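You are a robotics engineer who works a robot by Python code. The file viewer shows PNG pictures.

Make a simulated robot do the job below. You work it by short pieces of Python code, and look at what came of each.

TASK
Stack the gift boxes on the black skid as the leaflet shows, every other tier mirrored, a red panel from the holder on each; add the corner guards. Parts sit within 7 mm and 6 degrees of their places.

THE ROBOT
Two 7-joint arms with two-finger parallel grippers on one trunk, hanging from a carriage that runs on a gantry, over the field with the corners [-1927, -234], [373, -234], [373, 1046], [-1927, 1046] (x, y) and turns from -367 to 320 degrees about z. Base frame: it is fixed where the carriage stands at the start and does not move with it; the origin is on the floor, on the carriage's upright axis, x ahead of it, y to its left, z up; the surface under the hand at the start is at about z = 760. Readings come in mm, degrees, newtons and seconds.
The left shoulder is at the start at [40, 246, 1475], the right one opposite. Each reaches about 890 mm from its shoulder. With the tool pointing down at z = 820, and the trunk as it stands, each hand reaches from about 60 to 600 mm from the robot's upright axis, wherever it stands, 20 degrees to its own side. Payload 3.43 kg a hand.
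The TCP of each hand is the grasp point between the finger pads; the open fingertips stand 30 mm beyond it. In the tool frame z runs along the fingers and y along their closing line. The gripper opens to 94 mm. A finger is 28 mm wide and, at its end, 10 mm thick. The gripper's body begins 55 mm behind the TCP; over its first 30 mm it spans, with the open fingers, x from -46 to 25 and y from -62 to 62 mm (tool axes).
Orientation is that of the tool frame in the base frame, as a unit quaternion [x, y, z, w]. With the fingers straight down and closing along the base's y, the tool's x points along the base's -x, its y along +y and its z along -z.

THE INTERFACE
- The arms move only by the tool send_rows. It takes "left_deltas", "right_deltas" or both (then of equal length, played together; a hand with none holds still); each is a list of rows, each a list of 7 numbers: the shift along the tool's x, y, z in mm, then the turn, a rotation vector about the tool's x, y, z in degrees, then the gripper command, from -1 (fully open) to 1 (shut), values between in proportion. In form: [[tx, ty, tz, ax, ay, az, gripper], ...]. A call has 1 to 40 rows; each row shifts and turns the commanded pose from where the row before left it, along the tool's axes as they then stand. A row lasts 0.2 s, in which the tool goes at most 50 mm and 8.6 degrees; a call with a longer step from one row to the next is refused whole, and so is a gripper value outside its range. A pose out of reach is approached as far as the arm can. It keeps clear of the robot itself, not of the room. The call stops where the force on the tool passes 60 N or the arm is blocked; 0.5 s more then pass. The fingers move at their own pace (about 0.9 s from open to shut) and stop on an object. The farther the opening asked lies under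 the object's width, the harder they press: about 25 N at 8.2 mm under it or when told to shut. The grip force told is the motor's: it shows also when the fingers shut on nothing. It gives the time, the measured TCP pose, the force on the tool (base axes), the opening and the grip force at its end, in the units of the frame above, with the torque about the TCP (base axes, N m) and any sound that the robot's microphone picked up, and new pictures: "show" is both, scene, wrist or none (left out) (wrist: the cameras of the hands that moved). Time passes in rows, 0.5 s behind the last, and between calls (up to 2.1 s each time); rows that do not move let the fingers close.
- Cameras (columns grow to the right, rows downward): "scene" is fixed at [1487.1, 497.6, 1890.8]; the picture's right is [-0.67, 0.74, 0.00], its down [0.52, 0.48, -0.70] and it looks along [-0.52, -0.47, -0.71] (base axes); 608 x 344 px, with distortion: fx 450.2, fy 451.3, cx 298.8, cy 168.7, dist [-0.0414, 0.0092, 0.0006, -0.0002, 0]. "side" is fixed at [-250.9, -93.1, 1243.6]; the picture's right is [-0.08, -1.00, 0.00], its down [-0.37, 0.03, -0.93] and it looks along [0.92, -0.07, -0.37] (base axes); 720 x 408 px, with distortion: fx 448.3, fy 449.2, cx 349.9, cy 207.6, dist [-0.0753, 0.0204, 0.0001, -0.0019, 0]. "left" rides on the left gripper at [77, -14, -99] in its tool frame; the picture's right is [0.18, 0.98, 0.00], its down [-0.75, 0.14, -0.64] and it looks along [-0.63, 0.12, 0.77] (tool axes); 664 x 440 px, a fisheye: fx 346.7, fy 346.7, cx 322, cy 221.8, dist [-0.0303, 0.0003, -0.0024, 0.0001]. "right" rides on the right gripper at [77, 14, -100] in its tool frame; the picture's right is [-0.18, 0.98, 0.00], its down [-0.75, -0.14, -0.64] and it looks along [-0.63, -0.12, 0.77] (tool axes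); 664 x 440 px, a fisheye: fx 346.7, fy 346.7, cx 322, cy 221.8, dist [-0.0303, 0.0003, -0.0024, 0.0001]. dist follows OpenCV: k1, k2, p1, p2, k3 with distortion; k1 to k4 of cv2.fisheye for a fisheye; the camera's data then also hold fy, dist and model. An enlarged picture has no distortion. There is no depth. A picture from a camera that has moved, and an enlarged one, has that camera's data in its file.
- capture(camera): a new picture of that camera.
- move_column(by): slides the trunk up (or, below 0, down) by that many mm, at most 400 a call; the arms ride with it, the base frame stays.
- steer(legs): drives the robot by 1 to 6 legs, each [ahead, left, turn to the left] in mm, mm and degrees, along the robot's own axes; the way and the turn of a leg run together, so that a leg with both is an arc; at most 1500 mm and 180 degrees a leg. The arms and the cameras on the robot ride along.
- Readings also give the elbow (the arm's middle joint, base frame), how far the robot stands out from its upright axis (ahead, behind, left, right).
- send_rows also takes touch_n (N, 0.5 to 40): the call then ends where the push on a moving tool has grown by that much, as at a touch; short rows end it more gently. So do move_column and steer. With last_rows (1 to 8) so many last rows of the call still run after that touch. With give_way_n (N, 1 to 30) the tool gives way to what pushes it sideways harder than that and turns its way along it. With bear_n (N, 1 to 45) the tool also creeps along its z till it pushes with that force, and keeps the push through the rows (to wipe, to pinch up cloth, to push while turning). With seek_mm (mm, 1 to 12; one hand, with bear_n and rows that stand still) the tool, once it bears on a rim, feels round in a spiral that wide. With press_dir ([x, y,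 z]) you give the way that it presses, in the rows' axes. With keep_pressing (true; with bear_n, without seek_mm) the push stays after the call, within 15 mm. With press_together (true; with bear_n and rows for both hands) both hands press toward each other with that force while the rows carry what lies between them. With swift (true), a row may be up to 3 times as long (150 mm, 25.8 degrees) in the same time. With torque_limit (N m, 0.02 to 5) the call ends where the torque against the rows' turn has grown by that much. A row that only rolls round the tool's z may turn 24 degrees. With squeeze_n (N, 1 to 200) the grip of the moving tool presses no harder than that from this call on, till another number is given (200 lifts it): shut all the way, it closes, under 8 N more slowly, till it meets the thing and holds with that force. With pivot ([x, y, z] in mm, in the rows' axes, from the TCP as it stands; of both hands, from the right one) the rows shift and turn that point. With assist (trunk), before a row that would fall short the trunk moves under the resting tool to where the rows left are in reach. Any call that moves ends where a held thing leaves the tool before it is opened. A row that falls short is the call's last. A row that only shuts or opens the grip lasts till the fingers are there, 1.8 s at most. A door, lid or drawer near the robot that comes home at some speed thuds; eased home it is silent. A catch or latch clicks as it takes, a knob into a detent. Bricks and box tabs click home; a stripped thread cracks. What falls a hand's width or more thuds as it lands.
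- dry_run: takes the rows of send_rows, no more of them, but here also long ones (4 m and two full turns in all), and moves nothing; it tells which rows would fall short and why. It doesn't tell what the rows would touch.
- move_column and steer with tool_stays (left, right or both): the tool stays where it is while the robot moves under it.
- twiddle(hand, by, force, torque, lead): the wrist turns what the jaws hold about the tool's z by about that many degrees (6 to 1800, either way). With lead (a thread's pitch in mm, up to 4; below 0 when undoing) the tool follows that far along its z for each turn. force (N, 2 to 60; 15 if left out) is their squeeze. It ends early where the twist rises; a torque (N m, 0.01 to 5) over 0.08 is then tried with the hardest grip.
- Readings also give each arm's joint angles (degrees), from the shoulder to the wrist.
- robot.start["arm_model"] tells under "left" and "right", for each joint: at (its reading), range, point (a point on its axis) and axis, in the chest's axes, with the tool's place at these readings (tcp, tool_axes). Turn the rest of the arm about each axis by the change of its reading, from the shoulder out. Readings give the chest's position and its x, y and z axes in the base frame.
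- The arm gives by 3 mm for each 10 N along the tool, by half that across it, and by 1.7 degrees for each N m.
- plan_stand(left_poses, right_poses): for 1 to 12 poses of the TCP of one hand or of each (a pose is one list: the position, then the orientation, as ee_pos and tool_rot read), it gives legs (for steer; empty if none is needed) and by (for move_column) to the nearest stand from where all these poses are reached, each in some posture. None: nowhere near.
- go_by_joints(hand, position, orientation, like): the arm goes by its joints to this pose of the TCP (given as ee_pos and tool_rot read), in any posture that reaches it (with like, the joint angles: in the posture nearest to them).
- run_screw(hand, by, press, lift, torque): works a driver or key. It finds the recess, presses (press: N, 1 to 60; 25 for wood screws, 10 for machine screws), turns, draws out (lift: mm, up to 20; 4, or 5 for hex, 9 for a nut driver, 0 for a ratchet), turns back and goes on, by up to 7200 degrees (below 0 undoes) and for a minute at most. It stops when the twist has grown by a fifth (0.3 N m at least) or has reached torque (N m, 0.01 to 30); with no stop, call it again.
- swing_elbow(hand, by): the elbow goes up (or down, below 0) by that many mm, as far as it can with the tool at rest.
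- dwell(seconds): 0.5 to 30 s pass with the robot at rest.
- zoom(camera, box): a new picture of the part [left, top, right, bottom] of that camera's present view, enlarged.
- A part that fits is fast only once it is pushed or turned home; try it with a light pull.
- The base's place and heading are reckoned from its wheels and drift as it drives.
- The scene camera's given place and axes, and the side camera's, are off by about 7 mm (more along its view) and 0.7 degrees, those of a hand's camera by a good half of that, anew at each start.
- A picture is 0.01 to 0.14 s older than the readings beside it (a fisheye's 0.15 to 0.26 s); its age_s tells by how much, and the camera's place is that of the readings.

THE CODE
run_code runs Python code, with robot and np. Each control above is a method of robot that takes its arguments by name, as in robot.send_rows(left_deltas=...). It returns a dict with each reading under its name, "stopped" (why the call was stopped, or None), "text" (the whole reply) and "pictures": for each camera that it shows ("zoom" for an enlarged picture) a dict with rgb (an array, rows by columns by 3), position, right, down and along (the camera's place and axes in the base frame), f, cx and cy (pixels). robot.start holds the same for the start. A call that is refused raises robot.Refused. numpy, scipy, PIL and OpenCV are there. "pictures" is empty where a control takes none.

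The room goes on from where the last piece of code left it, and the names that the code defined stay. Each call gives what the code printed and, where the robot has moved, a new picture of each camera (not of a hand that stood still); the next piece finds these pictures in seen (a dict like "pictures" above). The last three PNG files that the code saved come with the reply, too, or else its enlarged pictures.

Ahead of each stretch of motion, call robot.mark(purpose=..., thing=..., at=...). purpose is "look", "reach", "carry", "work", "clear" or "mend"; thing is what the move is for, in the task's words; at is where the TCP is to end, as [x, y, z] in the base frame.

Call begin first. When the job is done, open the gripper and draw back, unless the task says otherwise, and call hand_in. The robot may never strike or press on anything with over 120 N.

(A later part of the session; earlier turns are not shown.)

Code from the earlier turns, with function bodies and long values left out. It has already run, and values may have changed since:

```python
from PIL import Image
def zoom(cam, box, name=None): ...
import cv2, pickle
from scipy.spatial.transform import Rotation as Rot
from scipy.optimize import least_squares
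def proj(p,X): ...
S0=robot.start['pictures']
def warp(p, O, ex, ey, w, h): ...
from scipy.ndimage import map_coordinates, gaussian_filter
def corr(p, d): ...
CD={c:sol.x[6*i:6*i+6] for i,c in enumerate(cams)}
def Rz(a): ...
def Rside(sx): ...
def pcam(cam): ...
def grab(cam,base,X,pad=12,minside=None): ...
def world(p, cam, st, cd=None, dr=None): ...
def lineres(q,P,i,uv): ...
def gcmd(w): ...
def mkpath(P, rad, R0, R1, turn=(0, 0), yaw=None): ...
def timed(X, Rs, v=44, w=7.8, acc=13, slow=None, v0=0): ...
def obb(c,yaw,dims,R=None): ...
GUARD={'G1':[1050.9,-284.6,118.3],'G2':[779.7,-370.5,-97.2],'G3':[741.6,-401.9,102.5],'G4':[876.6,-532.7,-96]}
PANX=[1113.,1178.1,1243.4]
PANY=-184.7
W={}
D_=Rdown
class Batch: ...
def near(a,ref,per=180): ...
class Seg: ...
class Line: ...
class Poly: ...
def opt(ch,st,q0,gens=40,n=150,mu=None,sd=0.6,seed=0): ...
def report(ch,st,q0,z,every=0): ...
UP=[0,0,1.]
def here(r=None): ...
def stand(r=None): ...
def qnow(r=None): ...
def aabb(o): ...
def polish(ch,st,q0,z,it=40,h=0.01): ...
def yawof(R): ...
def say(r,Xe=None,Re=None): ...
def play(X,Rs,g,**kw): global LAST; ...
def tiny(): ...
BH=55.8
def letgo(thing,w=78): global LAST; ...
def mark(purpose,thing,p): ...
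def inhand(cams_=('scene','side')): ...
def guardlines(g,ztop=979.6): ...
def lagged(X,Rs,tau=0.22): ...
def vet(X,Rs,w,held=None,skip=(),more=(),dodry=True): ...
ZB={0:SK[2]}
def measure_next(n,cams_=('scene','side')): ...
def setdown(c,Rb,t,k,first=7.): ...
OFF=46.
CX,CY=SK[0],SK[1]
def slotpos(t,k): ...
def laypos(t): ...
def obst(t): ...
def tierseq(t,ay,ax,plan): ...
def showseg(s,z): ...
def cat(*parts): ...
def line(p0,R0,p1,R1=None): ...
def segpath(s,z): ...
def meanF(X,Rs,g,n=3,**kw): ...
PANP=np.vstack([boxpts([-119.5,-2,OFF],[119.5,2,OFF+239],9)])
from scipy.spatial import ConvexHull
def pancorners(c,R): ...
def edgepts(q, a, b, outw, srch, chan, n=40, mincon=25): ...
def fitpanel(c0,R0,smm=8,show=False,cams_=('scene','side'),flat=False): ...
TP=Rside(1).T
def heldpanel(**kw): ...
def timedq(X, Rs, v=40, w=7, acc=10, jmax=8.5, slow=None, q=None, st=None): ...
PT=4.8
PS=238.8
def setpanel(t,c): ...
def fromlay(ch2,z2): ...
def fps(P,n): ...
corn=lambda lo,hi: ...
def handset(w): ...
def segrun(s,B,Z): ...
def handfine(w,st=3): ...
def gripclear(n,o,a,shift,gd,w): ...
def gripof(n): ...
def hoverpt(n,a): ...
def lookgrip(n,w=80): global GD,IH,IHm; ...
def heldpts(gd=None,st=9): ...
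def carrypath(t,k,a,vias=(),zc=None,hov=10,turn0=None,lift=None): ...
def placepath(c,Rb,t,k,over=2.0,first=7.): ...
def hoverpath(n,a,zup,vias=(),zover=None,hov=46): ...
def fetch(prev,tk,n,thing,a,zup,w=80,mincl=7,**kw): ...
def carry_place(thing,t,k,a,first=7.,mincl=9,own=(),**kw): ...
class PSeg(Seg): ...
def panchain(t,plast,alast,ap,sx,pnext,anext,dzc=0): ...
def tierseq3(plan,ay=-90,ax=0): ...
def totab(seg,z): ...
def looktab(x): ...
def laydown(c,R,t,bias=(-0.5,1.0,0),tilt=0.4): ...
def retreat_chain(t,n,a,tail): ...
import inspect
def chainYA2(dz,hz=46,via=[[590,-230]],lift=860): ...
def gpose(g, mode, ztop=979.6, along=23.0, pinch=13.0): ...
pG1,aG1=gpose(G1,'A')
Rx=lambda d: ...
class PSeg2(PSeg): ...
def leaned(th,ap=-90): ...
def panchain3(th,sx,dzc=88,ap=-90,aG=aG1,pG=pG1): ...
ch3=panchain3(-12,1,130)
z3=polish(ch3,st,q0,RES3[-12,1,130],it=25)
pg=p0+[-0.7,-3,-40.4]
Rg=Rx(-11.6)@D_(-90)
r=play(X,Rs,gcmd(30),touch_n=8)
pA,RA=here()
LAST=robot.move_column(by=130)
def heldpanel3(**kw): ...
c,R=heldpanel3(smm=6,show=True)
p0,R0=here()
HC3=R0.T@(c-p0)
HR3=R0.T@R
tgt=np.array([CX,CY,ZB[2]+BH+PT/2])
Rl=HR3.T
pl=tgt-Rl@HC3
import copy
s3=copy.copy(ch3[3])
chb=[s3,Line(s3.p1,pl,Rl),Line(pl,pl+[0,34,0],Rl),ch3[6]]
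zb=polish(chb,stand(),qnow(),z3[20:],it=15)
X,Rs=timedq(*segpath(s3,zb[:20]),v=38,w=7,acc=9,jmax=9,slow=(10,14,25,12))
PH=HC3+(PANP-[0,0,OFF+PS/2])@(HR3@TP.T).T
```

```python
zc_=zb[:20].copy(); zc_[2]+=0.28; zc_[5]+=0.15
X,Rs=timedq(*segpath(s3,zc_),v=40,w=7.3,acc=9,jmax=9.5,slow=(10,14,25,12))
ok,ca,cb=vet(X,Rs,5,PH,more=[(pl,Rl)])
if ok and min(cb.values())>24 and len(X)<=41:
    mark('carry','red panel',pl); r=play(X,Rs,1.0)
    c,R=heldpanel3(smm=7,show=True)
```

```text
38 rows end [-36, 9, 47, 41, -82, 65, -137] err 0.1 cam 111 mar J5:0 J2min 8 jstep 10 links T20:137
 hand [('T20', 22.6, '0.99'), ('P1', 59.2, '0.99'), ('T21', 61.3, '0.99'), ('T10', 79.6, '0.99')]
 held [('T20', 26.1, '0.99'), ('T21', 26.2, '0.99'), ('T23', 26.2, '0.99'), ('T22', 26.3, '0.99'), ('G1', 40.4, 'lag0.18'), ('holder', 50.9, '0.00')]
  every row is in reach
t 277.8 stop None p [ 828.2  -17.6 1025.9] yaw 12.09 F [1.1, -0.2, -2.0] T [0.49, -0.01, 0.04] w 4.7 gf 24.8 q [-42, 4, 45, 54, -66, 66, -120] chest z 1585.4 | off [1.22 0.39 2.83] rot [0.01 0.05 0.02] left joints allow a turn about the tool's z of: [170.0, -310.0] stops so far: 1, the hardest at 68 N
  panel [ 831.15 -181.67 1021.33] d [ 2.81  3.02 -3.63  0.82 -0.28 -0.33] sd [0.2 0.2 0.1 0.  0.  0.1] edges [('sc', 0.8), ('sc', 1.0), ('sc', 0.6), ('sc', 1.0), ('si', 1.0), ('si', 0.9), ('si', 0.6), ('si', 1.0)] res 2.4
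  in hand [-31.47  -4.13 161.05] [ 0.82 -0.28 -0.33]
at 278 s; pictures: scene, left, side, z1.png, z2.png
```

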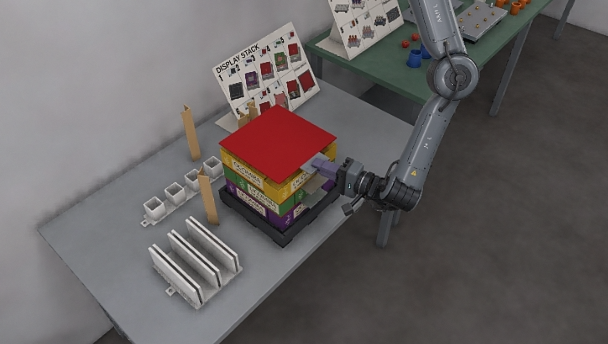

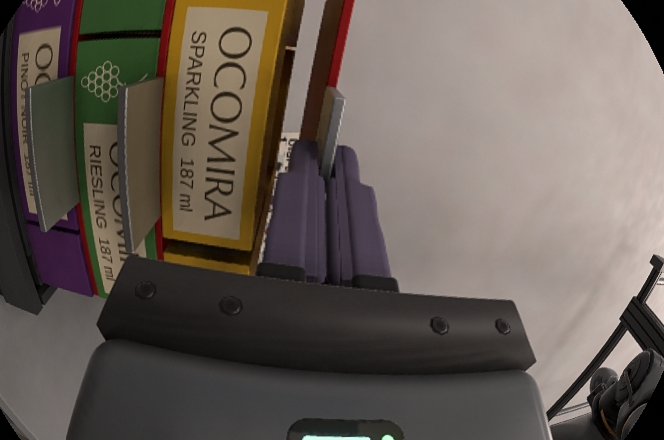

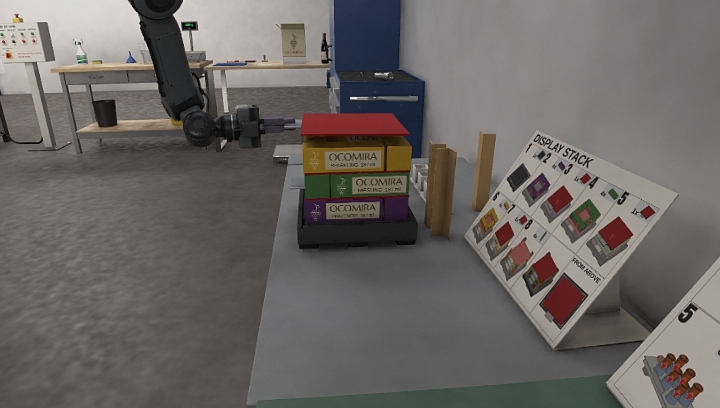

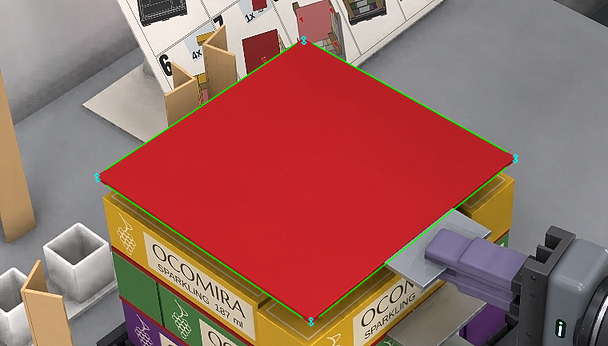

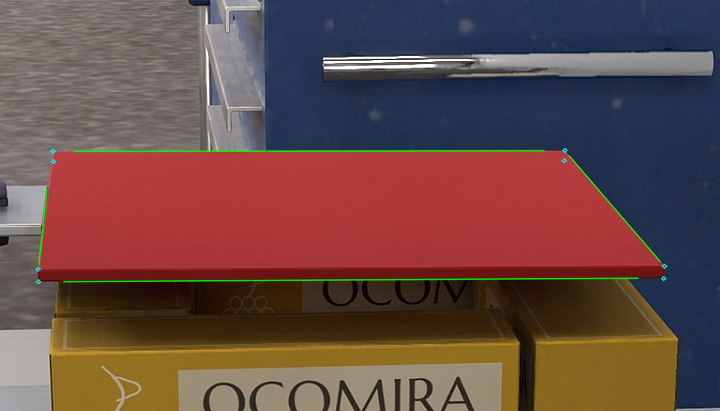

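```python
c,R=laydown(c,R,2); print(c-[CX,CY,ZB[2]+BH+PT/2],np.degrees(Rot.from_matrix(R).as_rotvec()))
tiny()
```

```text
t 280.4 stop stopped in row 9 (left hand): the force on the tool changed by as much as was asked; the commanded pose now lies on the row's line, as far along as the tool got p [823.8 -19.3 998.3] yaw 12.08 F [1.2, -0.9, -0.3] T [0.37, -0.04, 0.0] w 4.7 gf 25.0 q [-38, 10, 34, 43, -60, 76, -121] chest z 1587.8 | off [1.05 0.69 0.8 ] rot [-0.39 -0.16 -0.31] left joints allow a turn about the tool's z of: [170.0, -250.0] stops so far: 1, the hardest at 68 N stopped in row 9 (left hand): the force on the tool changed by as much as was asked; the commanded pose now lies on the row's line, as far along as the tool got
  panel [ 825.87 -184.22  996.67] d [-1.2   0.85  0.51 -0.16 -0.04 -0.28] sd [0.1 0.2 0.1 0.  0.  0.1] edges [('sc', 1.0), ('sc', 1.0), ('sc', 0.6), ('sc', 1.0), ('si', 1.0), ('si', 0.9), ('si', 0.6), ('si', 1.0)] res 3.6
[-1.2   0.85  0.51] [-0.16 -0.04 -0.28]
at 280 s; pictures: scene, left, side
```

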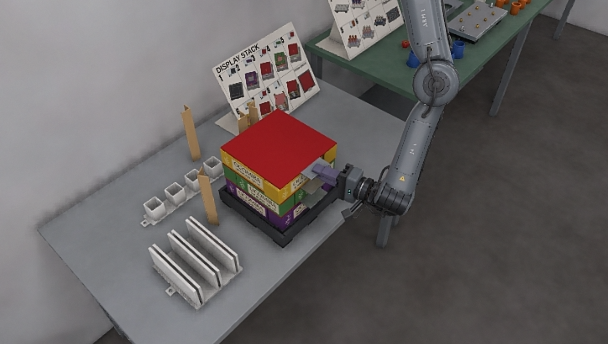

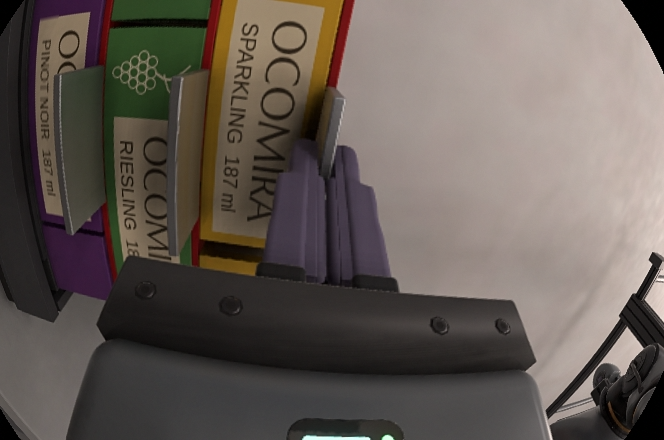

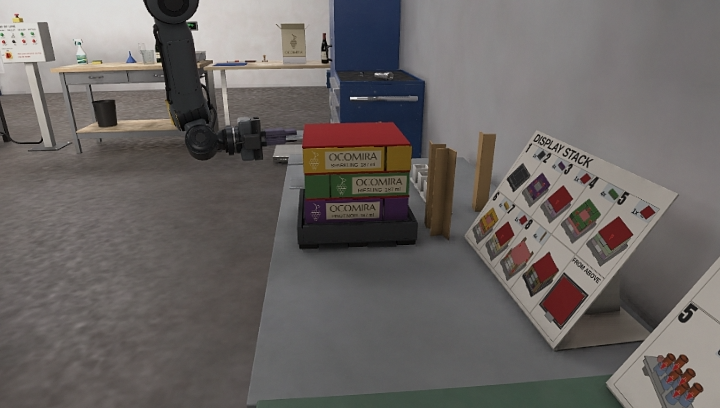

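```python
setpanel(2,[c[0],c[1],996.3])
a=zoom('left',[270,120,390,300]); im=np.clip(a['rgb']*1.8,0,255).astype(np.uint8); Image.fromarray(im).save('z1.png')
a=zoom('side',[255,115,315,150]); im=np.clip(a['rgb']*2.2,0,255).astype(np.uint8); Image.fromarray(cv2.resize(im,None,fx=1.5,fy=1.5,interpolation=cv2.INTER_CUBIC)).save('z2.png')
a=zoom('scene',[300,150,360,185]); im=np.clip(a['rgb']*2.0,0,255).astype(np.uint8); Image.fromarray(cv2.resize(im,None,fx=1.5,fy=1.5,interpolation=cv2.INTER_CUBIC)).save('z3.png')
```

```text
at 280 s; pictures: z1.png, z2.png, z3.png
```

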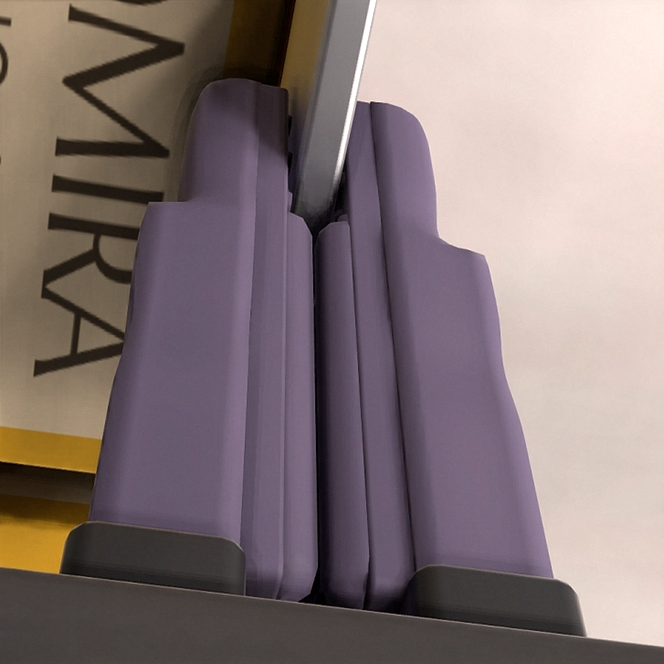

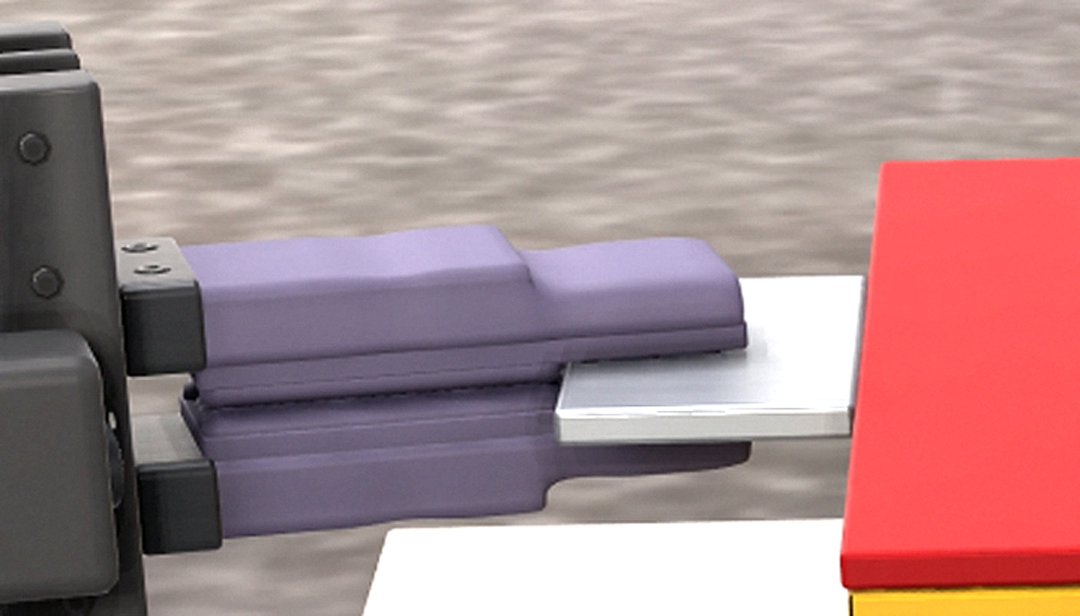

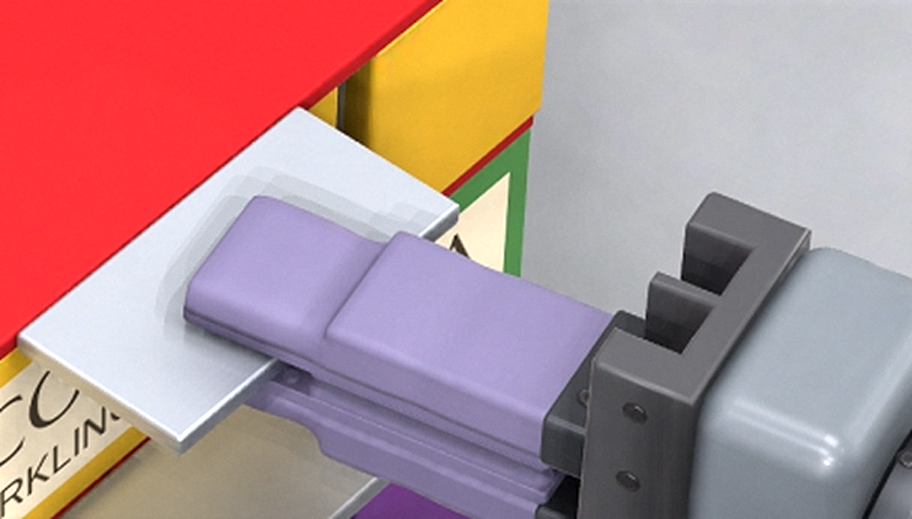

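```python
SL={'FL':(CX+127.5,CY+127.5,180),'FR':(CX-127.5,CY+127.5,-90),'BR':(CX-127.5,CY-127.5,0),'BL':(CX+127.5,CY-127.5,90)}
ZG0=979.6; ZGH=1054.; ZGR=1014.5
def leg(B,p,a):
    B.reset(); B.go(p,near(a,B.a[0]) if False else a); return f"[{','.join(str(int(round(v))) for v in B.Q[0])}] e{B.err[0]:.0f} c{B.cam[0]:.0f} m{B.mar[0]:.0f} j2 {B.j2[0]:.0f}"
def simguards(seq,zt,q=[5,65,-23,58,-62,-13,-94]):
    st=np.array(stand()); st[3]=1588; B=Batch(st[None],np.array([q],float)); B.go(pG1+[0,0,38],aG1)
    if zt!=1588: B.col(zt)
    for g,s,m,vias,da in seq:
        p,a=gpose(GUARD[g],m); ph,ah=gpose(SL[s],m,ZGH); pr,_=gpose(SL[s],m,ZGR); a=near2(a,da[0]); ah=near2(ah,da[1])
        B.go(B.p[0]*[1,1,0]+[0,0,1055]); o=[leg(B,p+[0,0,58],a),leg(B,p,a)]; B.go(p+[0,0,75]); B.reset()
        for i,v in enumerate(vias): B.go(np.r_[v,ph[2]],a+(ah-a)*(i+1)/(len(vias)+1))
        e=f'(via e{B.err[0]:.0f} c{B.cam[0]:.0f} m{B.mar[0]:.0f})'
        o+=[e,leg(B,ph,ah),leg(B,pr,ah)]; print(g,s,m,round(a),round(ah),' | '.join(o))
def near2(a,ref): return ref+(a-ref+180)%360-180
opt1=[('G1','BL','A',[],(-60,-90)),('G4','FL','C',[[1020,-400],[1020,-60]],(0,-90)),('G3','BR','B',[[660,-390]],(0,-90)),('G2','FR','C',[[640,-380],[640,-60]],(0,0))]
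opt2=[('G1','FL','A',[[1020,-60]],(-60,0)),('G4','BL','A',[[990,-400]],(84,-90)),('G3','BR','B',[[660,-390]],(0,-90)),('G2','FR','C',[[640,-380],[640,-60]],(0,0))]
for zt in (1588,1540):
    for o in (opt1,opt2): print(zt); simguards(o,zt)
```

```text
1588
G1 BL A -62 -90 [2,68,-21,62,-64,-12,-90] e0 c179 m20 j2 68 | [10,59,-26,48,-59,-13,-100] e0 c179 m22 j2 59 | (via e0 c999 m999) | [1,70,-23,81,-65,-17,-101] e0 c179 m19 j2 70 | [3,65,-26,74,-62,-18,-106] e0 c180 m21 j2 65
G4 FL C -6 -90 [52,27,-8,11,-44,-57,-77] e3 c151 m9 j2 27 | [47,20,15,10,-5,-60,-119] e13 c159 m5 j2 20 | (via e1 c143 m1) | [-49,38,42,98,-75,-34,-128] e0 c180 m7 j2 38 | [-46,37,37,92,-69,-35,-134] e0 c184 m12 j2 37
G3 BR B 12 -90 [22,39,-30,81,-83,-46,22] e0 c143 m0 j2 36 | [21,36,-33,72,-70,-46,9] e0 c143 m5 j2 36 | (via e0 c150 m3) | [26,60,-59,109,-70,-35,-59] e0 c151 m4 j2 46 | [23,58,-61,103,-63,-36,-66] e0 c161 m17 j2 58
G2 FR C -7 0 [26,56,-46,84,-71,-29,0] e0 c158 m13 j2 56 | [25,51,-49,74,-62,-29,-9] e0 c159 m16 j2 51 | (via e0 c129 m0) | [-16,86,-61,131,-18,-44,8] e0 c134 m11 j2 77 | [-16,79,-62,124,-17,-43,4] e0 c145 m16 j2 79
1588
G1 FL A -62 0 [2,68,-21,62,-64,-12,-90] e0 c179 m20 j2 68 | [10,59,-26,48,-59,-13,-100] e0 c179 m22 j2 59 | (via e11 c175 m1) | [-62,43,38,105,-64,-28,-33] e0 c161 m3 j2 43 | [-57,42,32,98,-59,-28,-38] e0 c161 m7 j2 42
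G4 BL A 84 -90 [54,24,-6,7,-37,-58,7] e3 c129 m2 j2 24 | [43,14,18,23,10,-70,-42] e41 c120 m6 j2 14 | (via e0 c106 m10) | [-6,53,7,77,-80,-36,-113] e0 c143 m2 j2 42 | [-4,50,3,71,-73,-36,-120] e0 c180 m8 j2 50
G3 BR B 12 -90 [22,38,-29,81,-84,-47,21] e0 c142 m0 j2 38 | [20,36,-32,72,-70,-46,9] e0 c142 m5 j2 36 | (via e0 c150 m3) | [25,60,-58,109,-70,-35,-59] e0 c151 m4 j2 45 | [23,58,-60,103,-64,-36,-66] e0 c161 m17 j2 58
G2 FR C -7 0 [25,55,-45,84,-72,-29,-1] e0 c158 m12 j2 55 | [24,50,-48,74,-63,-29,-9] e0 c158 m15 j2 50 | (via e0 c129 m1) | [-12,86,-65,131,-18,-44,8] e0 c134 m11 j2 77 | [-12,80,-66,124,-16,-43,4] e0 c145 m16 j2 80
1540
G1 BL A -62 -90 [-4,74,-16,71,-66,-8,-83] e0 c179 m18 j2 74 | [3,66,-21,60,-63,-12,-92] e0 c179 m19 j2 66 | (via e0 c999 m999) | [-3,76,-18,89,-68,-14,-95] e0 c179 m16 j2 76 | [0,70,-21,83,-66,-17,-100] e0 c179 m17 j2 70
G4 FL C -6 -90 [57,32,-27,15,-65,-46,-52] e0 c149 m2 j2 32 | [54,26,-5,6,-36,-56,-86] e0 c152 m1 j2 26 | (via e0 c157 m6) | [-21,111,-61,112,-6,-3,-83] e0 c180 m32 j2 110 | [-22,103,-58,107,-9,-4,-85] e0 c180 m34 j2 103
G3 BR B 12 -90 [37,49,-52,90,-82,-31,37] e0 c157 m1 j2 49 | [34,46,-55,82,-73,-33,28] e0 c159 m5 j2 46 | (via e0 c159 m2) | [41,65,-72,117,-72,-29,-49] e0 c159 m3 j2 51 | [38,63,-74,111,-66,-31,-55] e0 c162 m15 j2 63
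G2 FR C -7 0 [40,63,-63,92,-71,-21,10] e0 c162 m13 j2 63 | [37,59,-65,84,-64,-22,4] e0 c165 m15 j2 59 | (via e0 c135 m1) | [10,93,-85,139,-21,-44,13] e0 c136 m2 j2 83 | [9,87,-86,133,-18,-44,10] e0 c145 m8 j2 87
1540
G1 FL A -62 0 [-4,74,-16,71,-66,-8,-83] e0 c179 m18 j2 74 | [3,66,-21,60,-63,-12,-92] e0 c179 m19 j2 66 | (via e13 c181 m26) | [-16,110,-68,116,-5,-7,5] e0 c177 m28 j2 110 | [-16,103,-66,111,-7,-8,3] e0 c176 m30 j2 103
G4 BL A 84 -90 [59,29,-27,12,-65,-47,38] e15 c150 m4 j2 29 | [53,23,-1,7,-28,-60,-2] e1 c125 m1 j2 23 | (via e0 c154 m5) | [18,82,-47,90,-61,-8,-90] e0 c169 m8 j2 62 | [17,77,-49,84,-58,-9,-94] e0 c180 m25 j2 77
G3 BR B 12 -90 [35,49,-50,90,-83,-32,36] e0 c157 m1 j2 49 | [32,46,-52,81,-73,-34,27] e0 c158 m4 j2 46 | (via e0 c159 m1) | [39,65,-70,117,-73,-30,-49] e0 c159 m2 j2 51 | [36,63,-71,111,-67,-32,-55] e0 c162 m14 j2 63
G2 FR C -7 0 [38,63,-60,92,-72,-22,10] e0 c162 m12 j2 63 | [35,58,-63,83,-64,-23,3] e0 c165 m14 j2 58 | (via e0 c135 m0) | [7,93,-82,139,-21,-44,13] e0 c136 m2 j2 83 | [6,87,-84,133,-18,-44,9] e0 c145 m8 j2 87
at 280 s; pictures: none, as the robot has not moved
```

```python
for cam in('scene','side'):
    for g in('G1','G4'):
        P=np.vstack(guardlines(GUARD[g])); p=grab(cam,world(S0[cam],cam,0),P,pad=4); q=world(p,cam,0)
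        for R_,d in((Rz(GUARD[g][2]),[18,0,0]),(Rz(GUARD[g][2]),[0,18,0])):
            u=proj(q,np.array([np.r_[GUARD[g][:2],940]+R_@d]))[0].astype(int); px=q['rgb'][u[1]-2:u[1]+3,u[0]-1:u[0]+2].reshape(-1,3).mean(0); print(cam,g,px.round(0),np.log(px/px[1]).round(2),q['rgb'].shape)
tiny()
```

```text
scene G1 [144. 115.  82.] [ 0.23  0.   -0.34] (346, 608, 3)
scene G1 [145. 116.  83.] [ 0.22  0.   -0.34] (346, 608, 3)
scene G4 [141. 112.  79.] [ 0.23  0.   -0.36] (346, 608, 3)
scene G4 [141. 113.  79.] [ 0.23  0.   -0.35] (346, 608, 3)
side G1 [125.  39.  41.] [1.17 0.   0.05] (411, 720, 3)
side G1 [125.  39.  41.] [1.17 0.   0.05] (411, 720, 3)
side G4 [102.  80.  54.] [ 0.23  0.   -0.4 ] (411, 720, 3)
side G4 [128. 102.  71.] [ 0.23  0.   -0.36] (411, 720, 3)
at 280 s; pictures: none, as the robot has not moved
```

```python
GL,GW,GT=220.,35.,3.
GV=np.array([[x,y,z] for z in(0,-GL) for x,y in((0,0),(GW,0),(GW,GT),(GT,GT),(GT,GW),(0,GW))],float)   # origin: outer corner at the top
GE=[(i,(i+1)%6) for i in range(6)]+[(6+i,6+(i+1)%6) for i in range(6)]+[(i,i+6) for i in range(6)]
def tanmask(rgb):
    f=gaussian_filter(rgb.astype(np.float32)+2,(0.6,0.6,0)); a=np.log(f[...,0]/f[...,1]); b=np.log(f[...,2]/f[...,1])
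    return 100*np.exp(-((a-0.235)/0.13)**4-((b+0.38)/0.2)**4)
def gedge(q,a,b,outw,srch,m,n=40):
    e=edgepts(q,a,b,outw,srch,m,n=n,mincon=45)
    if e is None: return None
    # refine on the colour gradient
    u0,u1=e[0]; L=np.linalg.norm(u1-u0)
    if L<8: return None
    d=(u1-u0)/L; nn=np.array([-d[1],d[0]]); s=np.arange(-2.5,2.51,0.25); T=np.linspace(0,1,24); P=[]
    for t in T:
        c=u0+(u1-u0)*t; pr=np.stack([map_coordinates(q['rgb'][...,k].astype(np.float32),[c[1]+s*nn[1],c[0]+s*nn[0]],order=1,mode='nearest') for k in range(3)],1)
        g=(np.diff(pr,axis=0)**2).sum(1)
        if g.sum()>20: P.append((t,(g*(s[:-1]+0.125)).sum()/g.sum()))
    if len(P)<8: return e
    P=np.array(P); k=least_squares(lambda x:x[0]+x[1]*P[:,0]-P[:,1],[0,0],loss='soft_l1',f_scale=0.15).x
    return np.array([u0+nn*k[0],u1+nn*(k[0]+k[1])]),e[1]
def fitguard(c0,R0,cams_=('scene','side'),smm=4,pri=(5,5,3,1.5,1.5,4),show=True,boxes=None):
    pose=lambda x:(c0+x[:3],Rot.from_rotvec(np.radians(x[3:])).as_matrix()@R0); V=lambda x:pose(x)[0]+GV@pose(x)[1].T; x=np.zeros(6); pics=[]
    for cam in cams_:
        base=world(pcam(cam),cam,1) if cam=='left' else world(S0[cam],cam,0)
        for part in ((GV,) if cam=='left' else (GV*[1,1,0.5],GV*[1,1,0.5]-[0,0,GL/2])):
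            p=grab(cam,base,c0+part@R0.T,pad=16 if cam=='left' else 4)
            if p is not None: q=world(p,cam,1 if cam=='left' else 0); pics.append((cam,q,tanmask(q['rgb'])))
    for rnd in range(3):
        ob=[]; C=V(x)
        for ip,(cam,q,m) in enumerate(pics):
            uv=proj(q,C); hv=ConvexHull(uv).vertices; H,Wd_=m.shape
            for i,j in zip(hv,np.roll(hv,-1)):
                if ((i,j) not in GE and (j,i) not in GE) or np.linalg.norm(C[i]-C[j])<20: continue
                ppm=q['f']/np.linalg.norm((C[i]+C[j])/2-q['position'])
                t=np.linspace(0,1,60); u=uv[i]+(uv[j]-uv[i])*t[:,None]; ins=(u>6).all(1)&(u<[Wd_-6,H-6]).all(1)
                if ins.sum()<10: continue
                a,b=u[ins][0],u[ins][-1]
                if np.linalg.norm(a-b)<14: continue
                e=gedge(q,a,b,(uv[i]+uv[j])/2-uv.mean(0),min((smm,2.2,1.4)[rnd]*ppm,30),m)
                if e: ob.append((cam,q,i,j,e[0],e[1],ip))
        def f(x):
            C=V(x); return np.concatenate([lineres(q,np.array([C[i],C[j]]*2),0,uv)*np.linalg.norm(C[[i,j]].mean(0)-q['position'])*np.sqrt(w)/0.25 for cam,q,i,j,uv,w,ip in ob]+[x/pri])
        so=least_squares(f,x,loss='soft_l1',f_scale=1.5); x=so.x
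    cov=np.linalg.inv(so.jac.T@so.jac); c,R=pose(x); J=np.stack([(V(x+np.eye(6)[k]*.01)[6]-V(x)[6])/.01 for k in range(6)],1)
    print('  guard top',c.round(2),'foot',V(x)[6].round(2),'yaw',round(np.degrees(np.arctan2(R[1,0],R[0,0])),1),'d',x.round(2),'sd',np.sqrt(np.diag(cov)).round(1),'foot sd',np.sqrt(np.diag(J@cov@J.T)).round(1),'edges',' '.join(f'{o[0][:2]}{o[2]}-{o[3]}' for o in ob),'res',np.abs(so.fun).max().round(1))
    if show:
        ims=[]
        for ip,(cam,q,m) in enumerate(pics):
            im=np.clip(q['rgb']*1.5,0,255).astype(np.uint8); uv=proj(q,V(x))
            for o in ob:
                if o[6]==ip: cv2.line(im,*[tuple((u*16).astype(int)) for u in o[4]],(0,255,0),1,cv2.LINE_AA,4)
            for u in uv: cv2.circle(im,tuple(np.clip(u*16,-1e5,1e5).astype(int)),24,(0,255,255),1,cv2.LINE_AA,4)
            lo=np.clip(uv.min(0)-40,0,None).astype(int); hi=(uv.max(0)+40).astype(int); im=im[:,lo[0]:hi[0]]; ims.append(np.pad(im,((0,720-im.shape[0]),(0,4),(0,0))))
        Image.fromarray(np.hstack(ims)).save(show if isinstance(show,str) else 'z1.png')
    return c,R
GP={}
for i,g in enumerate(['G1','G4','G3']):
    GP[g]=fitguard(np.r_[GUARD[g][:2],979.6],Rz(GUARD[g][2]),pri=(3,3,1,.05,.05,4),show=f'z{i+1}.png')
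```

```text
guard top [1051.37 -285.4   979.43] foot [1051.41 -285.33  759.43] yaw 116.1 d [ 0.47 -0.8  -0.17  0.02 -0.01 -2.15] sd [0.3 0.3 0.3 0.  0.  0.5] foot sd [0.3 0.3 0.3] edges sc0-5 sc2-8 sc6-0 sc2-8 sc7-6 sc6-0 si1-0 si5-11 si7-1 si5-11 res 3.2
  guard top [ 875.42 -533.43  978.05] foot [ 875.45 -533.46  758.05] yaw -93.9 d [-1.18 -0.73 -1.55 -0.01 -0.01  2.07] sd [0.1 0.2 0.2 0.  0.  0.3] foot sd [0.2 0.2 0.2] edges sc10-4 sc1-0 sc0-6 sc6-11 sc10-4 sc0-6 si1-7 si11-5 si1-7 si7-6 si6-11 si11-5 res 2.0
  guard top [ 741.64 -403.08  979.24] foot [ 741.61 -403.06  759.24] yaw 101.7 d [ 0.04 -1.18 -0.36  0.01  0.01 -0.77] sd [0.4 0.3 0.2 0.  0.  0.7] foot sd [0.5 0.3 0.2] edges sc0-5 sc2-8 sc6-0 si1-0 si0-5 si5-11 si5-11 res 1.4
at 280 s; pictures: z1.png, z2.png, z3.png
```

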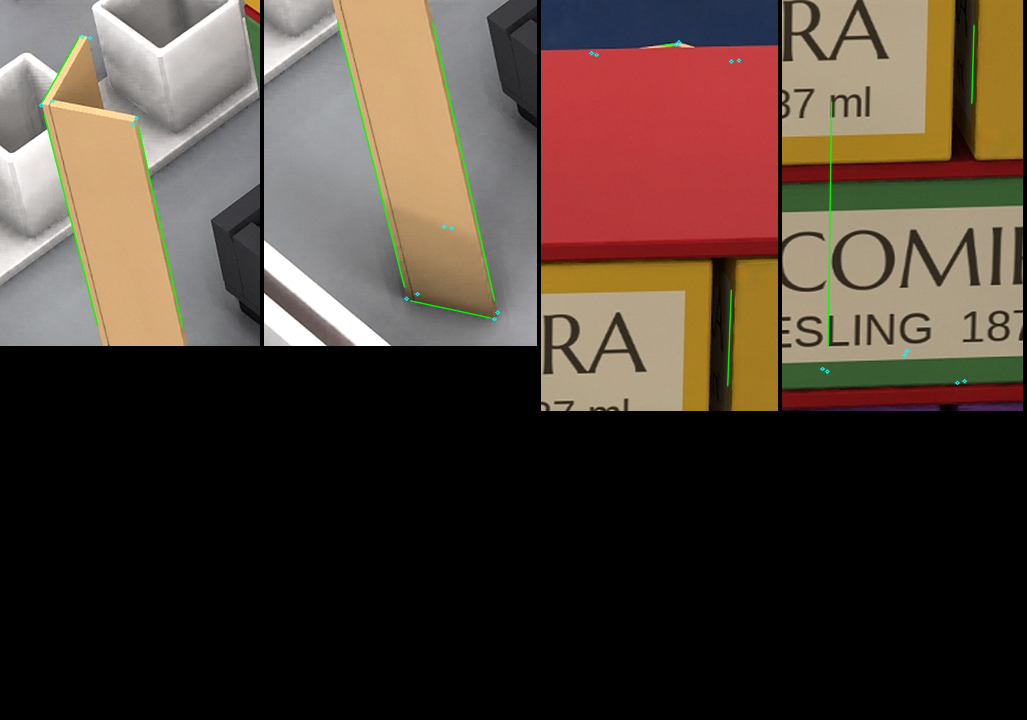

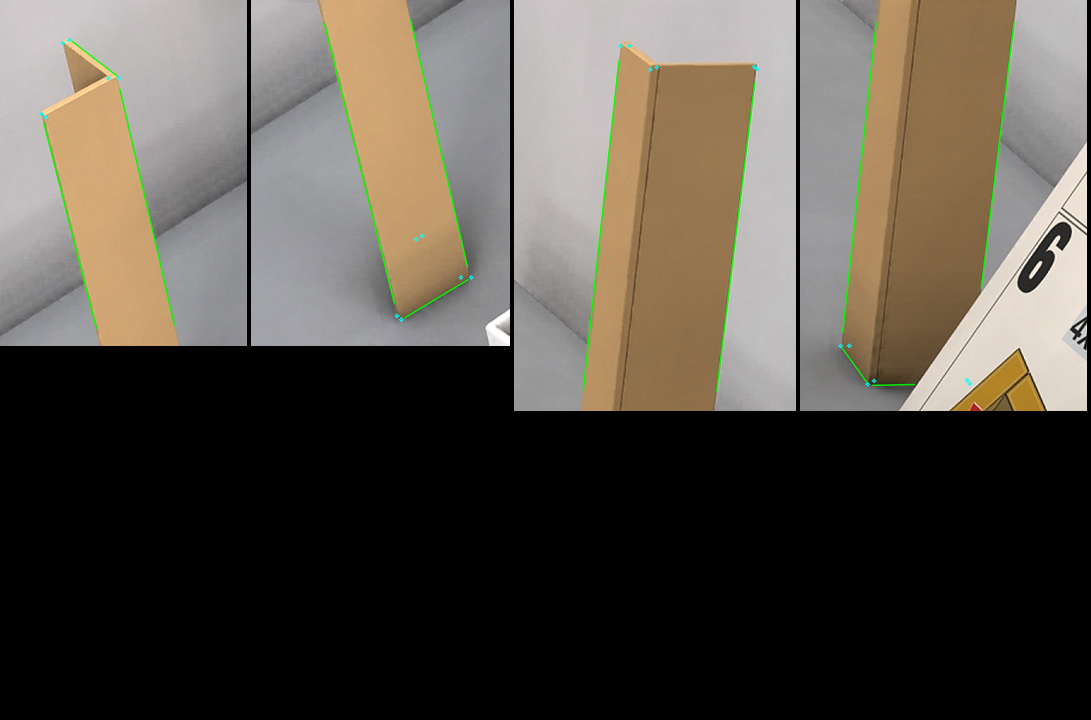

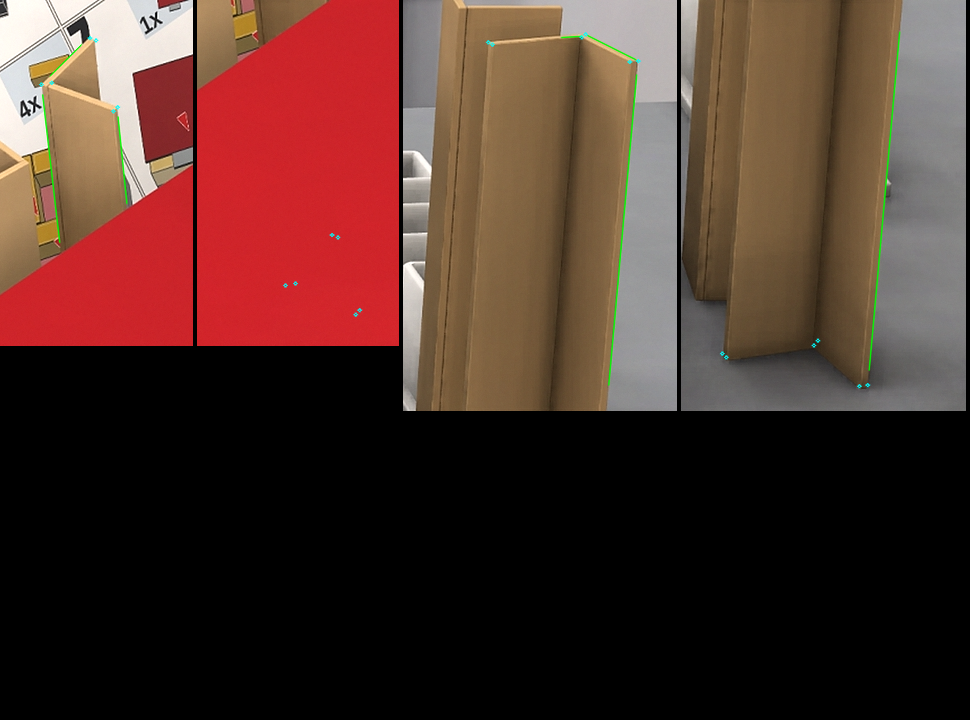

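```python
OCC=[(np.array([CX-121,CY-121,760]),np.array([CX+121,CY+121,999.5])),(np.array([CX-141,CY-141,758]),np.array([CX+141,CY+141,819.5]))]
def visible(o,P):
    ok=np.ones(len(P),bool)
    for lo,hi in OCC:
        d=P-o; t0=(lo-o)/d; t1=(hi-o)/d; a=np.minimum(t0,t1).max(1); b=np.maximum(t0,t1).min(1); ok&=~((a<b)&(a<1)&(b>0))
    return ok
src=inspect.getsource(fitguard).replace("ins=(u>6).all(1)&(u<[Wd_-6,H-6]).all(1)","ins=(u>6).all(1)&(u<[Wd_-6,H-6]).all(1)&visible(q['position'],C[i]+(C[j]-C[i])*t[:,None])").replace("if ins.sum()<10: continue","if ins.sum()<7: continue")
src=src.replace("np.pad(im,((0,720-im.shape[0]),(0,4),(0,0)))","im").replace("Image.fromarray(np.hstack(ims))","Hm=max(i_.shape[0] for i_ in ims); Image.fromarray(np.hstack([np.pad(i_,((0,Hm-i_.shape[0]),(0,4),(0,0))) for i_ in ims]))")
FGSRC=src; exec(src)
GP['G1']=fitguard(np.r_[GUARD['G1'][:2],979.3],Rz(GUARD['G1'][2]),cams_=('scene',),pri=(3,3,.4,.05,.05,4),show=False)
GUARD['G1']=[*GP['G1'][0][:2],yawof(GP['G1'][1])]; print(GUARD['G1'])
pG1,aG1=gpose(GUARD['G1'],'A')
p0,R0=here(); O3=obst(2)+[obb([827,-45,936],0,[80,40,128]),obb([826,-184,996.3],0,[241,241,6])]
sR=Seg(p0+[0,34,0],R0,[0,1,0],pG1+[0,0,38],D_(aG1),UP,handset(30),O3,l0=15,l1=30,need=(30,8,20),ns=30)
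ph,ah=gpose(SL['BL'],'A',ZGH); pr,_=gpose(SL['BL'],'A',ZGR)
tail=[(pG1+[0,0,38],D_(aG1)),(pG1,D_(aG1)),(pG1+[0,0,75],D_(aG1)),(ph,D_(ah)),(pr,D_(ah))]
chR=[Line(p0,sR.p0,R0),sR,Poly(tail,0.6)]
zR=opt(chR,stand(),qnow(),gens=20,n=100,mu=zb[20:],sd=0.25); zR=polish(chR,stand(),qnow(),zR,it=20); report(chR,stand(),qnow(),zR); showseg(sR,zR)
X,Rs=fromlay(chR,zR); ok,ca,_=vet(X,Rs,24,more=tail[1:])
tiny()
```

```text
guard top [1051.41 -285.47  979.39] foot [1051.48 -285.36  759.39] yaw 116.5 d [ 0.51 -0.87  0.09  0.03 -0.02 -1.81] sd [0.3 0.4 0.4 0.1 0.  0.6] foot sd [0.3 0.4 0.4] edges sc0-5 sc2-8 sc6-0 sc2-8 sc7-6 sc6-0 res 2.3
[np.float64(1051.4112241527291), np.float64(-285.4714556941218), np.float64(116.48817408039932)]
Line 3 end [-40, 13, 27, 38, -56, 85, -119] err 0.0 cam 129.0 mar J1:26 J2min 13.0 
Seg 46 end [2, 62, -14, 57, -65, -17, -100] err 0.0 cam 129.0 mar J1:13 J2min 13.0 L 421 ang 119 cl 27
Poly 3 end [0, 61, -18, 74, -65, -22, -110] err 0.1 cam 178.0 mar J5:15 J2min 57.0 
[[ 823.81   14.7   998.3     0.21   -0.98    0.01    0.98    0.21   -0.01]
 [ 839.02   26.92 1009.71    0.1    -0.99   -0.07    1.      0.09    0.03]
 [ 872.56   24.8  1033.3    -0.13   -0.96   -0.25    0.99   -0.15    0.08]
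 [ 906.73    3.33 1053.49   -0.3    -0.87   -0.39    0.93   -0.36    0.09]
 [ 934.19  -35.38 1063.81   -0.37   -0.81   -0.46    0.88   -0.46    0.09]
 [ 958.03  -82.13 1066.86   -0.41   -0.74   -0.53    0.84   -0.53    0.08]
 [ 980.95 -128.94 1065.41   -0.45   -0.62   -0.64    0.79   -0.61    0.05]
 [1002.41 -174.03 1061.16   -0.43   -0.45   -0.78    0.71   -0.7     0.02]
 [1021.05 -216.9  1055.47   -0.3    -0.25   -0.92    0.61   -0.79    0.01]
 [1034.58 -251.37 1047.57   -0.1    -0.07   -0.99    0.5    -0.87    0.01]
 [1039.81 -265.55 1034.6    -0.     -0.     -1.      0.45   -0.9    -0.  ]]
24 rows end [3, 62, -14, 57, -65, -17, -99] err 0.0 cam 130 mar J1:13 J2min 10 jstep 7 links P2:133
 hand [('P2', 6.9, 'lag0.14'), ('T20', 13.8, '0.00'), ('G1', 25.6, '0.99'), ('P1', 31.3, '0.00')]
  every row is in reach
at 280 s; pictures: scene, side
```

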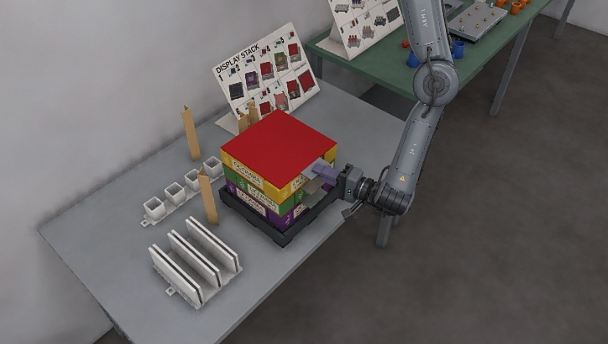

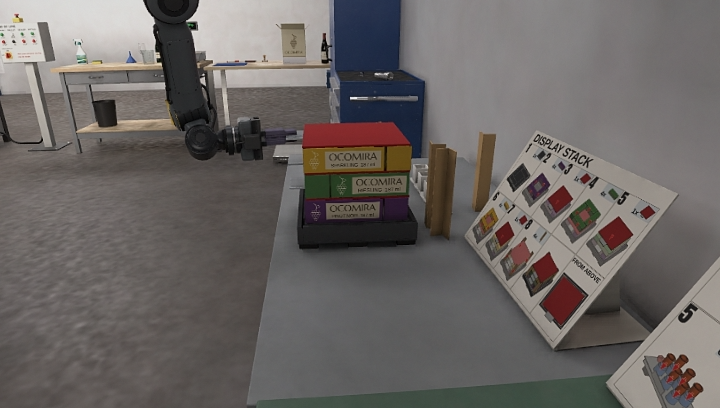

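```python
def toG1():
    p0,R0=here(); sR.p0=p0+[0,42,0]; sR.R0=R0; sR.rv=Rot.from_matrix(sR.R1@R0.T).as_rotvec(); return fromlay(chR,zR)
X,Rs=toG1(); ok,ca,_=vet(X,Rs,28,more=tail[1:])
if ok and min(ca.values())>9:
    letgo('red panel',28); X,Rs=toG1(); mark('reach','corner guard',pG1); r=play(X,Rs,gcmd(28))
    c,R=fitpanel(np.array([CX-1,CY+1,996.3]),np.eye(3),smm=4); setpanel(2,c)
    cg,Rg=fitguard(GP['G1'][0],GP['G1'][1],cams_=('left',),smm=6,pri=(6,6,.5,.3,.3,4))
```

```text
25 rows end [3, 62, -15, 57, -65, -17, -99] err 0.0 cam 128 mar J1:12 J2min 10 jstep 7 links P2:133
 hand [('P2', 9.1, 'lag0.12'), ('T20', 13.8, '0.00'), ('G1', 25.6, '0.99'), ('P1', 29.3, '0.00')]
  every row is in reach
t 281.8 stop None p [823.1 -19.8 997.6] yaw 12.08 F [-0.2, -0.5, -0.9] T [-0.01, -0.02, -0.01] w 27.7 gf 0.1 q [-38, 10, 34, 44, -60, 75, -120] chest z 1587.8 left joints allow a turn about the tool's z of: [170.0, -250.0] stops so far: 1, the hardest at 68 N
t 287.2 stop None p [1039.6 -265.8 1035. ] yaw -63.45 F [-0.5, 0.4, 1.2] T [0.0, -0.02, -0.01] w 27.7 gf 0.0 q [3, 62, -15, 56, -65, -17, -99] chest z 1587.5 | off [-0.25 -0.2   0.4 ] rot [ 0.26 -0.02  0.06] left joints allow a turn about the tool's z of: [80.0, -360.0] stops so far: 1, the hardest at 68 N
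  panel [ 825.79 -184.34  996.48] d [-0.28 -0.27  0.18  0.01  0.01 -0.23] sd [0.1 0.1 0.1 0.  0.  0. ] edges [('sc', 1.0), ('sc', 1.0), ('sc', 0.6), ('sc', 1.0), ('si', 1.0), ('si', 1.0), ('si', 0.6), ('si', 0.9)] res 1.6
  guard top [1047.2  -284.65  979.36] foot [1047.94 -283.65  759.36] yaw 117.1 d [-4.22  0.82 -0.04  0.23 -0.18  0.57] sd [0.4 0.3 0.5 0.1 0.1 0.4] foot sd [0.2 0.3 0.5] edges le11-5 le1-7 le7-6 le6-11 res 1.0
at 287 s; pictures: scene, left, side, z1.png
```

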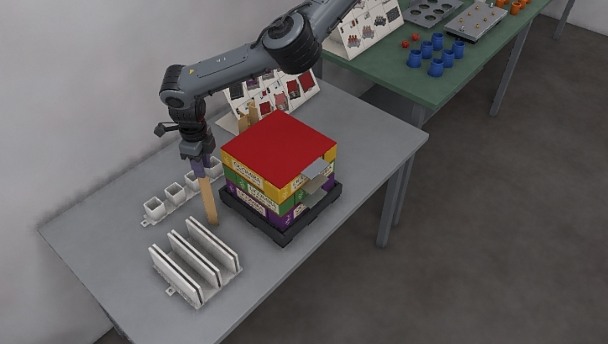

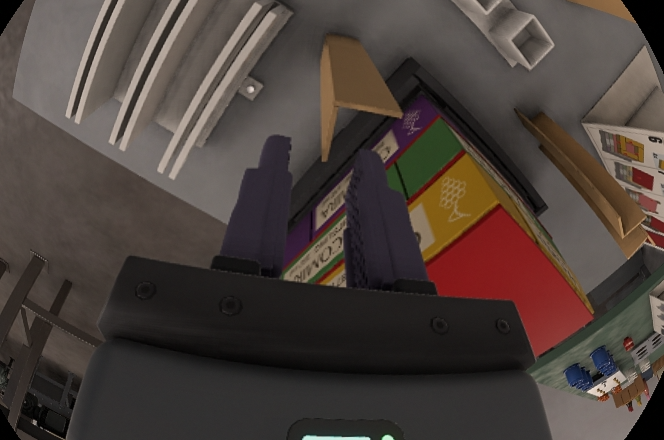

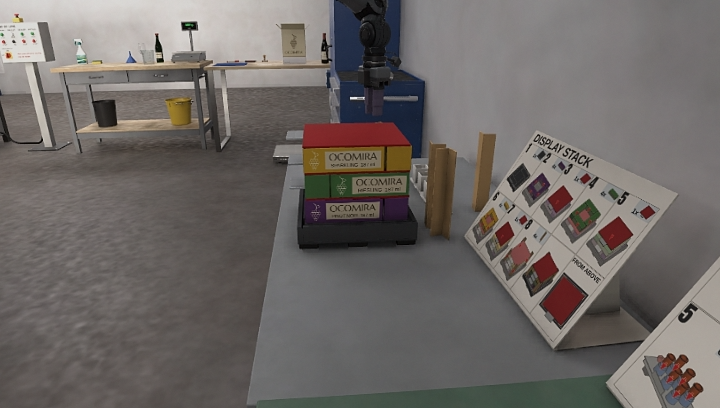

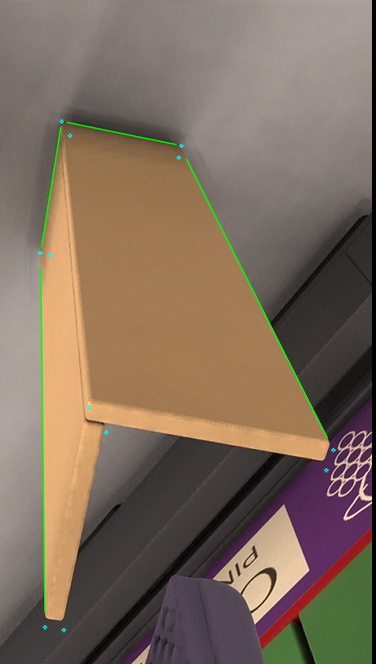

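```python
GF=[list(range(6))[::1],list(range(6,12))[::-1]]+[[(i+1)%6,i,i+6,(i+1)%6+6] for i in range(6)]
GN=[np.array([0,0,1.]),np.array([0,0,-1.])]+[np.cross(GV[(i+1)%6]-GV[i],[0,0,1.])/np.linalg.norm(GV[(i+1)%6]-GV[i]) for i in range(6)]
def silh(o,c,R):
    ol=R.T@(o-c); fr=[n@(ol-GV[f[0]])>0 for f,n in zip(GF,GN)]; out=[]
    for i,j in GE:
        k=[m for m,f in enumerate(GF) if i in f and j in f]
        if fr[k[0]]!=fr[k[1]] and np.linalg.norm(GV[i]-GV[j])>20 and (i,j)!=(3,9): out.append((i,j,R@(GN[k[0]]+GN[k[1]])))
    return out
src=FGSRC.replace("for i,j in zip(hv,np.roll(hv,-1)):","for i,j,nw in silh(q['position'],*pose(x)):").replace("e=gedge(q,a,b,(uv[i]+uv[j])/2-uv.mean(0),","mid=(C[i]+C[j])/2; pn=np.cross(C[j]-C[i],mid-q['position']); pn*=np.sign(pn@nw)/np.linalg.norm(pn); e=gedge(q,a,b,np.diff(proj(q,np.array([mid,mid+pn])),axis=0)[0],")
FGSRC=src; exec(src)
cg,Rg=fitguard(cg,Rg,cams_=('left',),smm=3,pri=(6,6,4,.4,.4,4))
p0,R0=here(); print(R0.T@(cg-p0))
cw,Rw=fitguard(GP['G1'][0],GP['G1'][1],cams_=('scene',),pri=(3,3,.4,.05,.05,4),show=False)
pz=corr(zoom('side',[355,80,400,125]),CD['side']); s_=0.12
im,_=warp(pz,[1027,-235,1065],[0,-s_,0],[0,0,-s_],700,700); im=np.clip(im*2.2,0,255).astype(np.uint8)
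v=int((1065-(p0[2]-30))/s_); cv2.line(im,(0,v),(700,v),(0,255,255),1); Image.fromarray(im).save('z2.png')
```

```text
guard top [1047.26 -284.67  975.99] foot [1047.67 -283.29  755.99] yaw 117.0 d [ 0.06 -0.02 -3.37  0.1   0.09 -0.01] sd [0.3 0.3 1.2 0.1 0.1 0.3] foot sd [0.2 0.2 1.2] edges le2-3 le3-4 le6-7 le11-6 le1-7 le5-11 res 0.8
[20.59  1.71 58.93]
  guard top [1051.17 -285.63  979.45] foot [1051.32 -285.44  759.45] yaw 115.9 d [-0.24 -0.16  0.05  0.02 -0.02 -0.54] sd [0.3 0.5 0.4 0.  0.  0.6] foot sd [0.3 0.5 0.4] edges sc2-3 sc0-6 sc2-8 sc6-7 sc0-6 sc2-8 res 2.6
at 287 s; pictures: z1.png, z2.png
```

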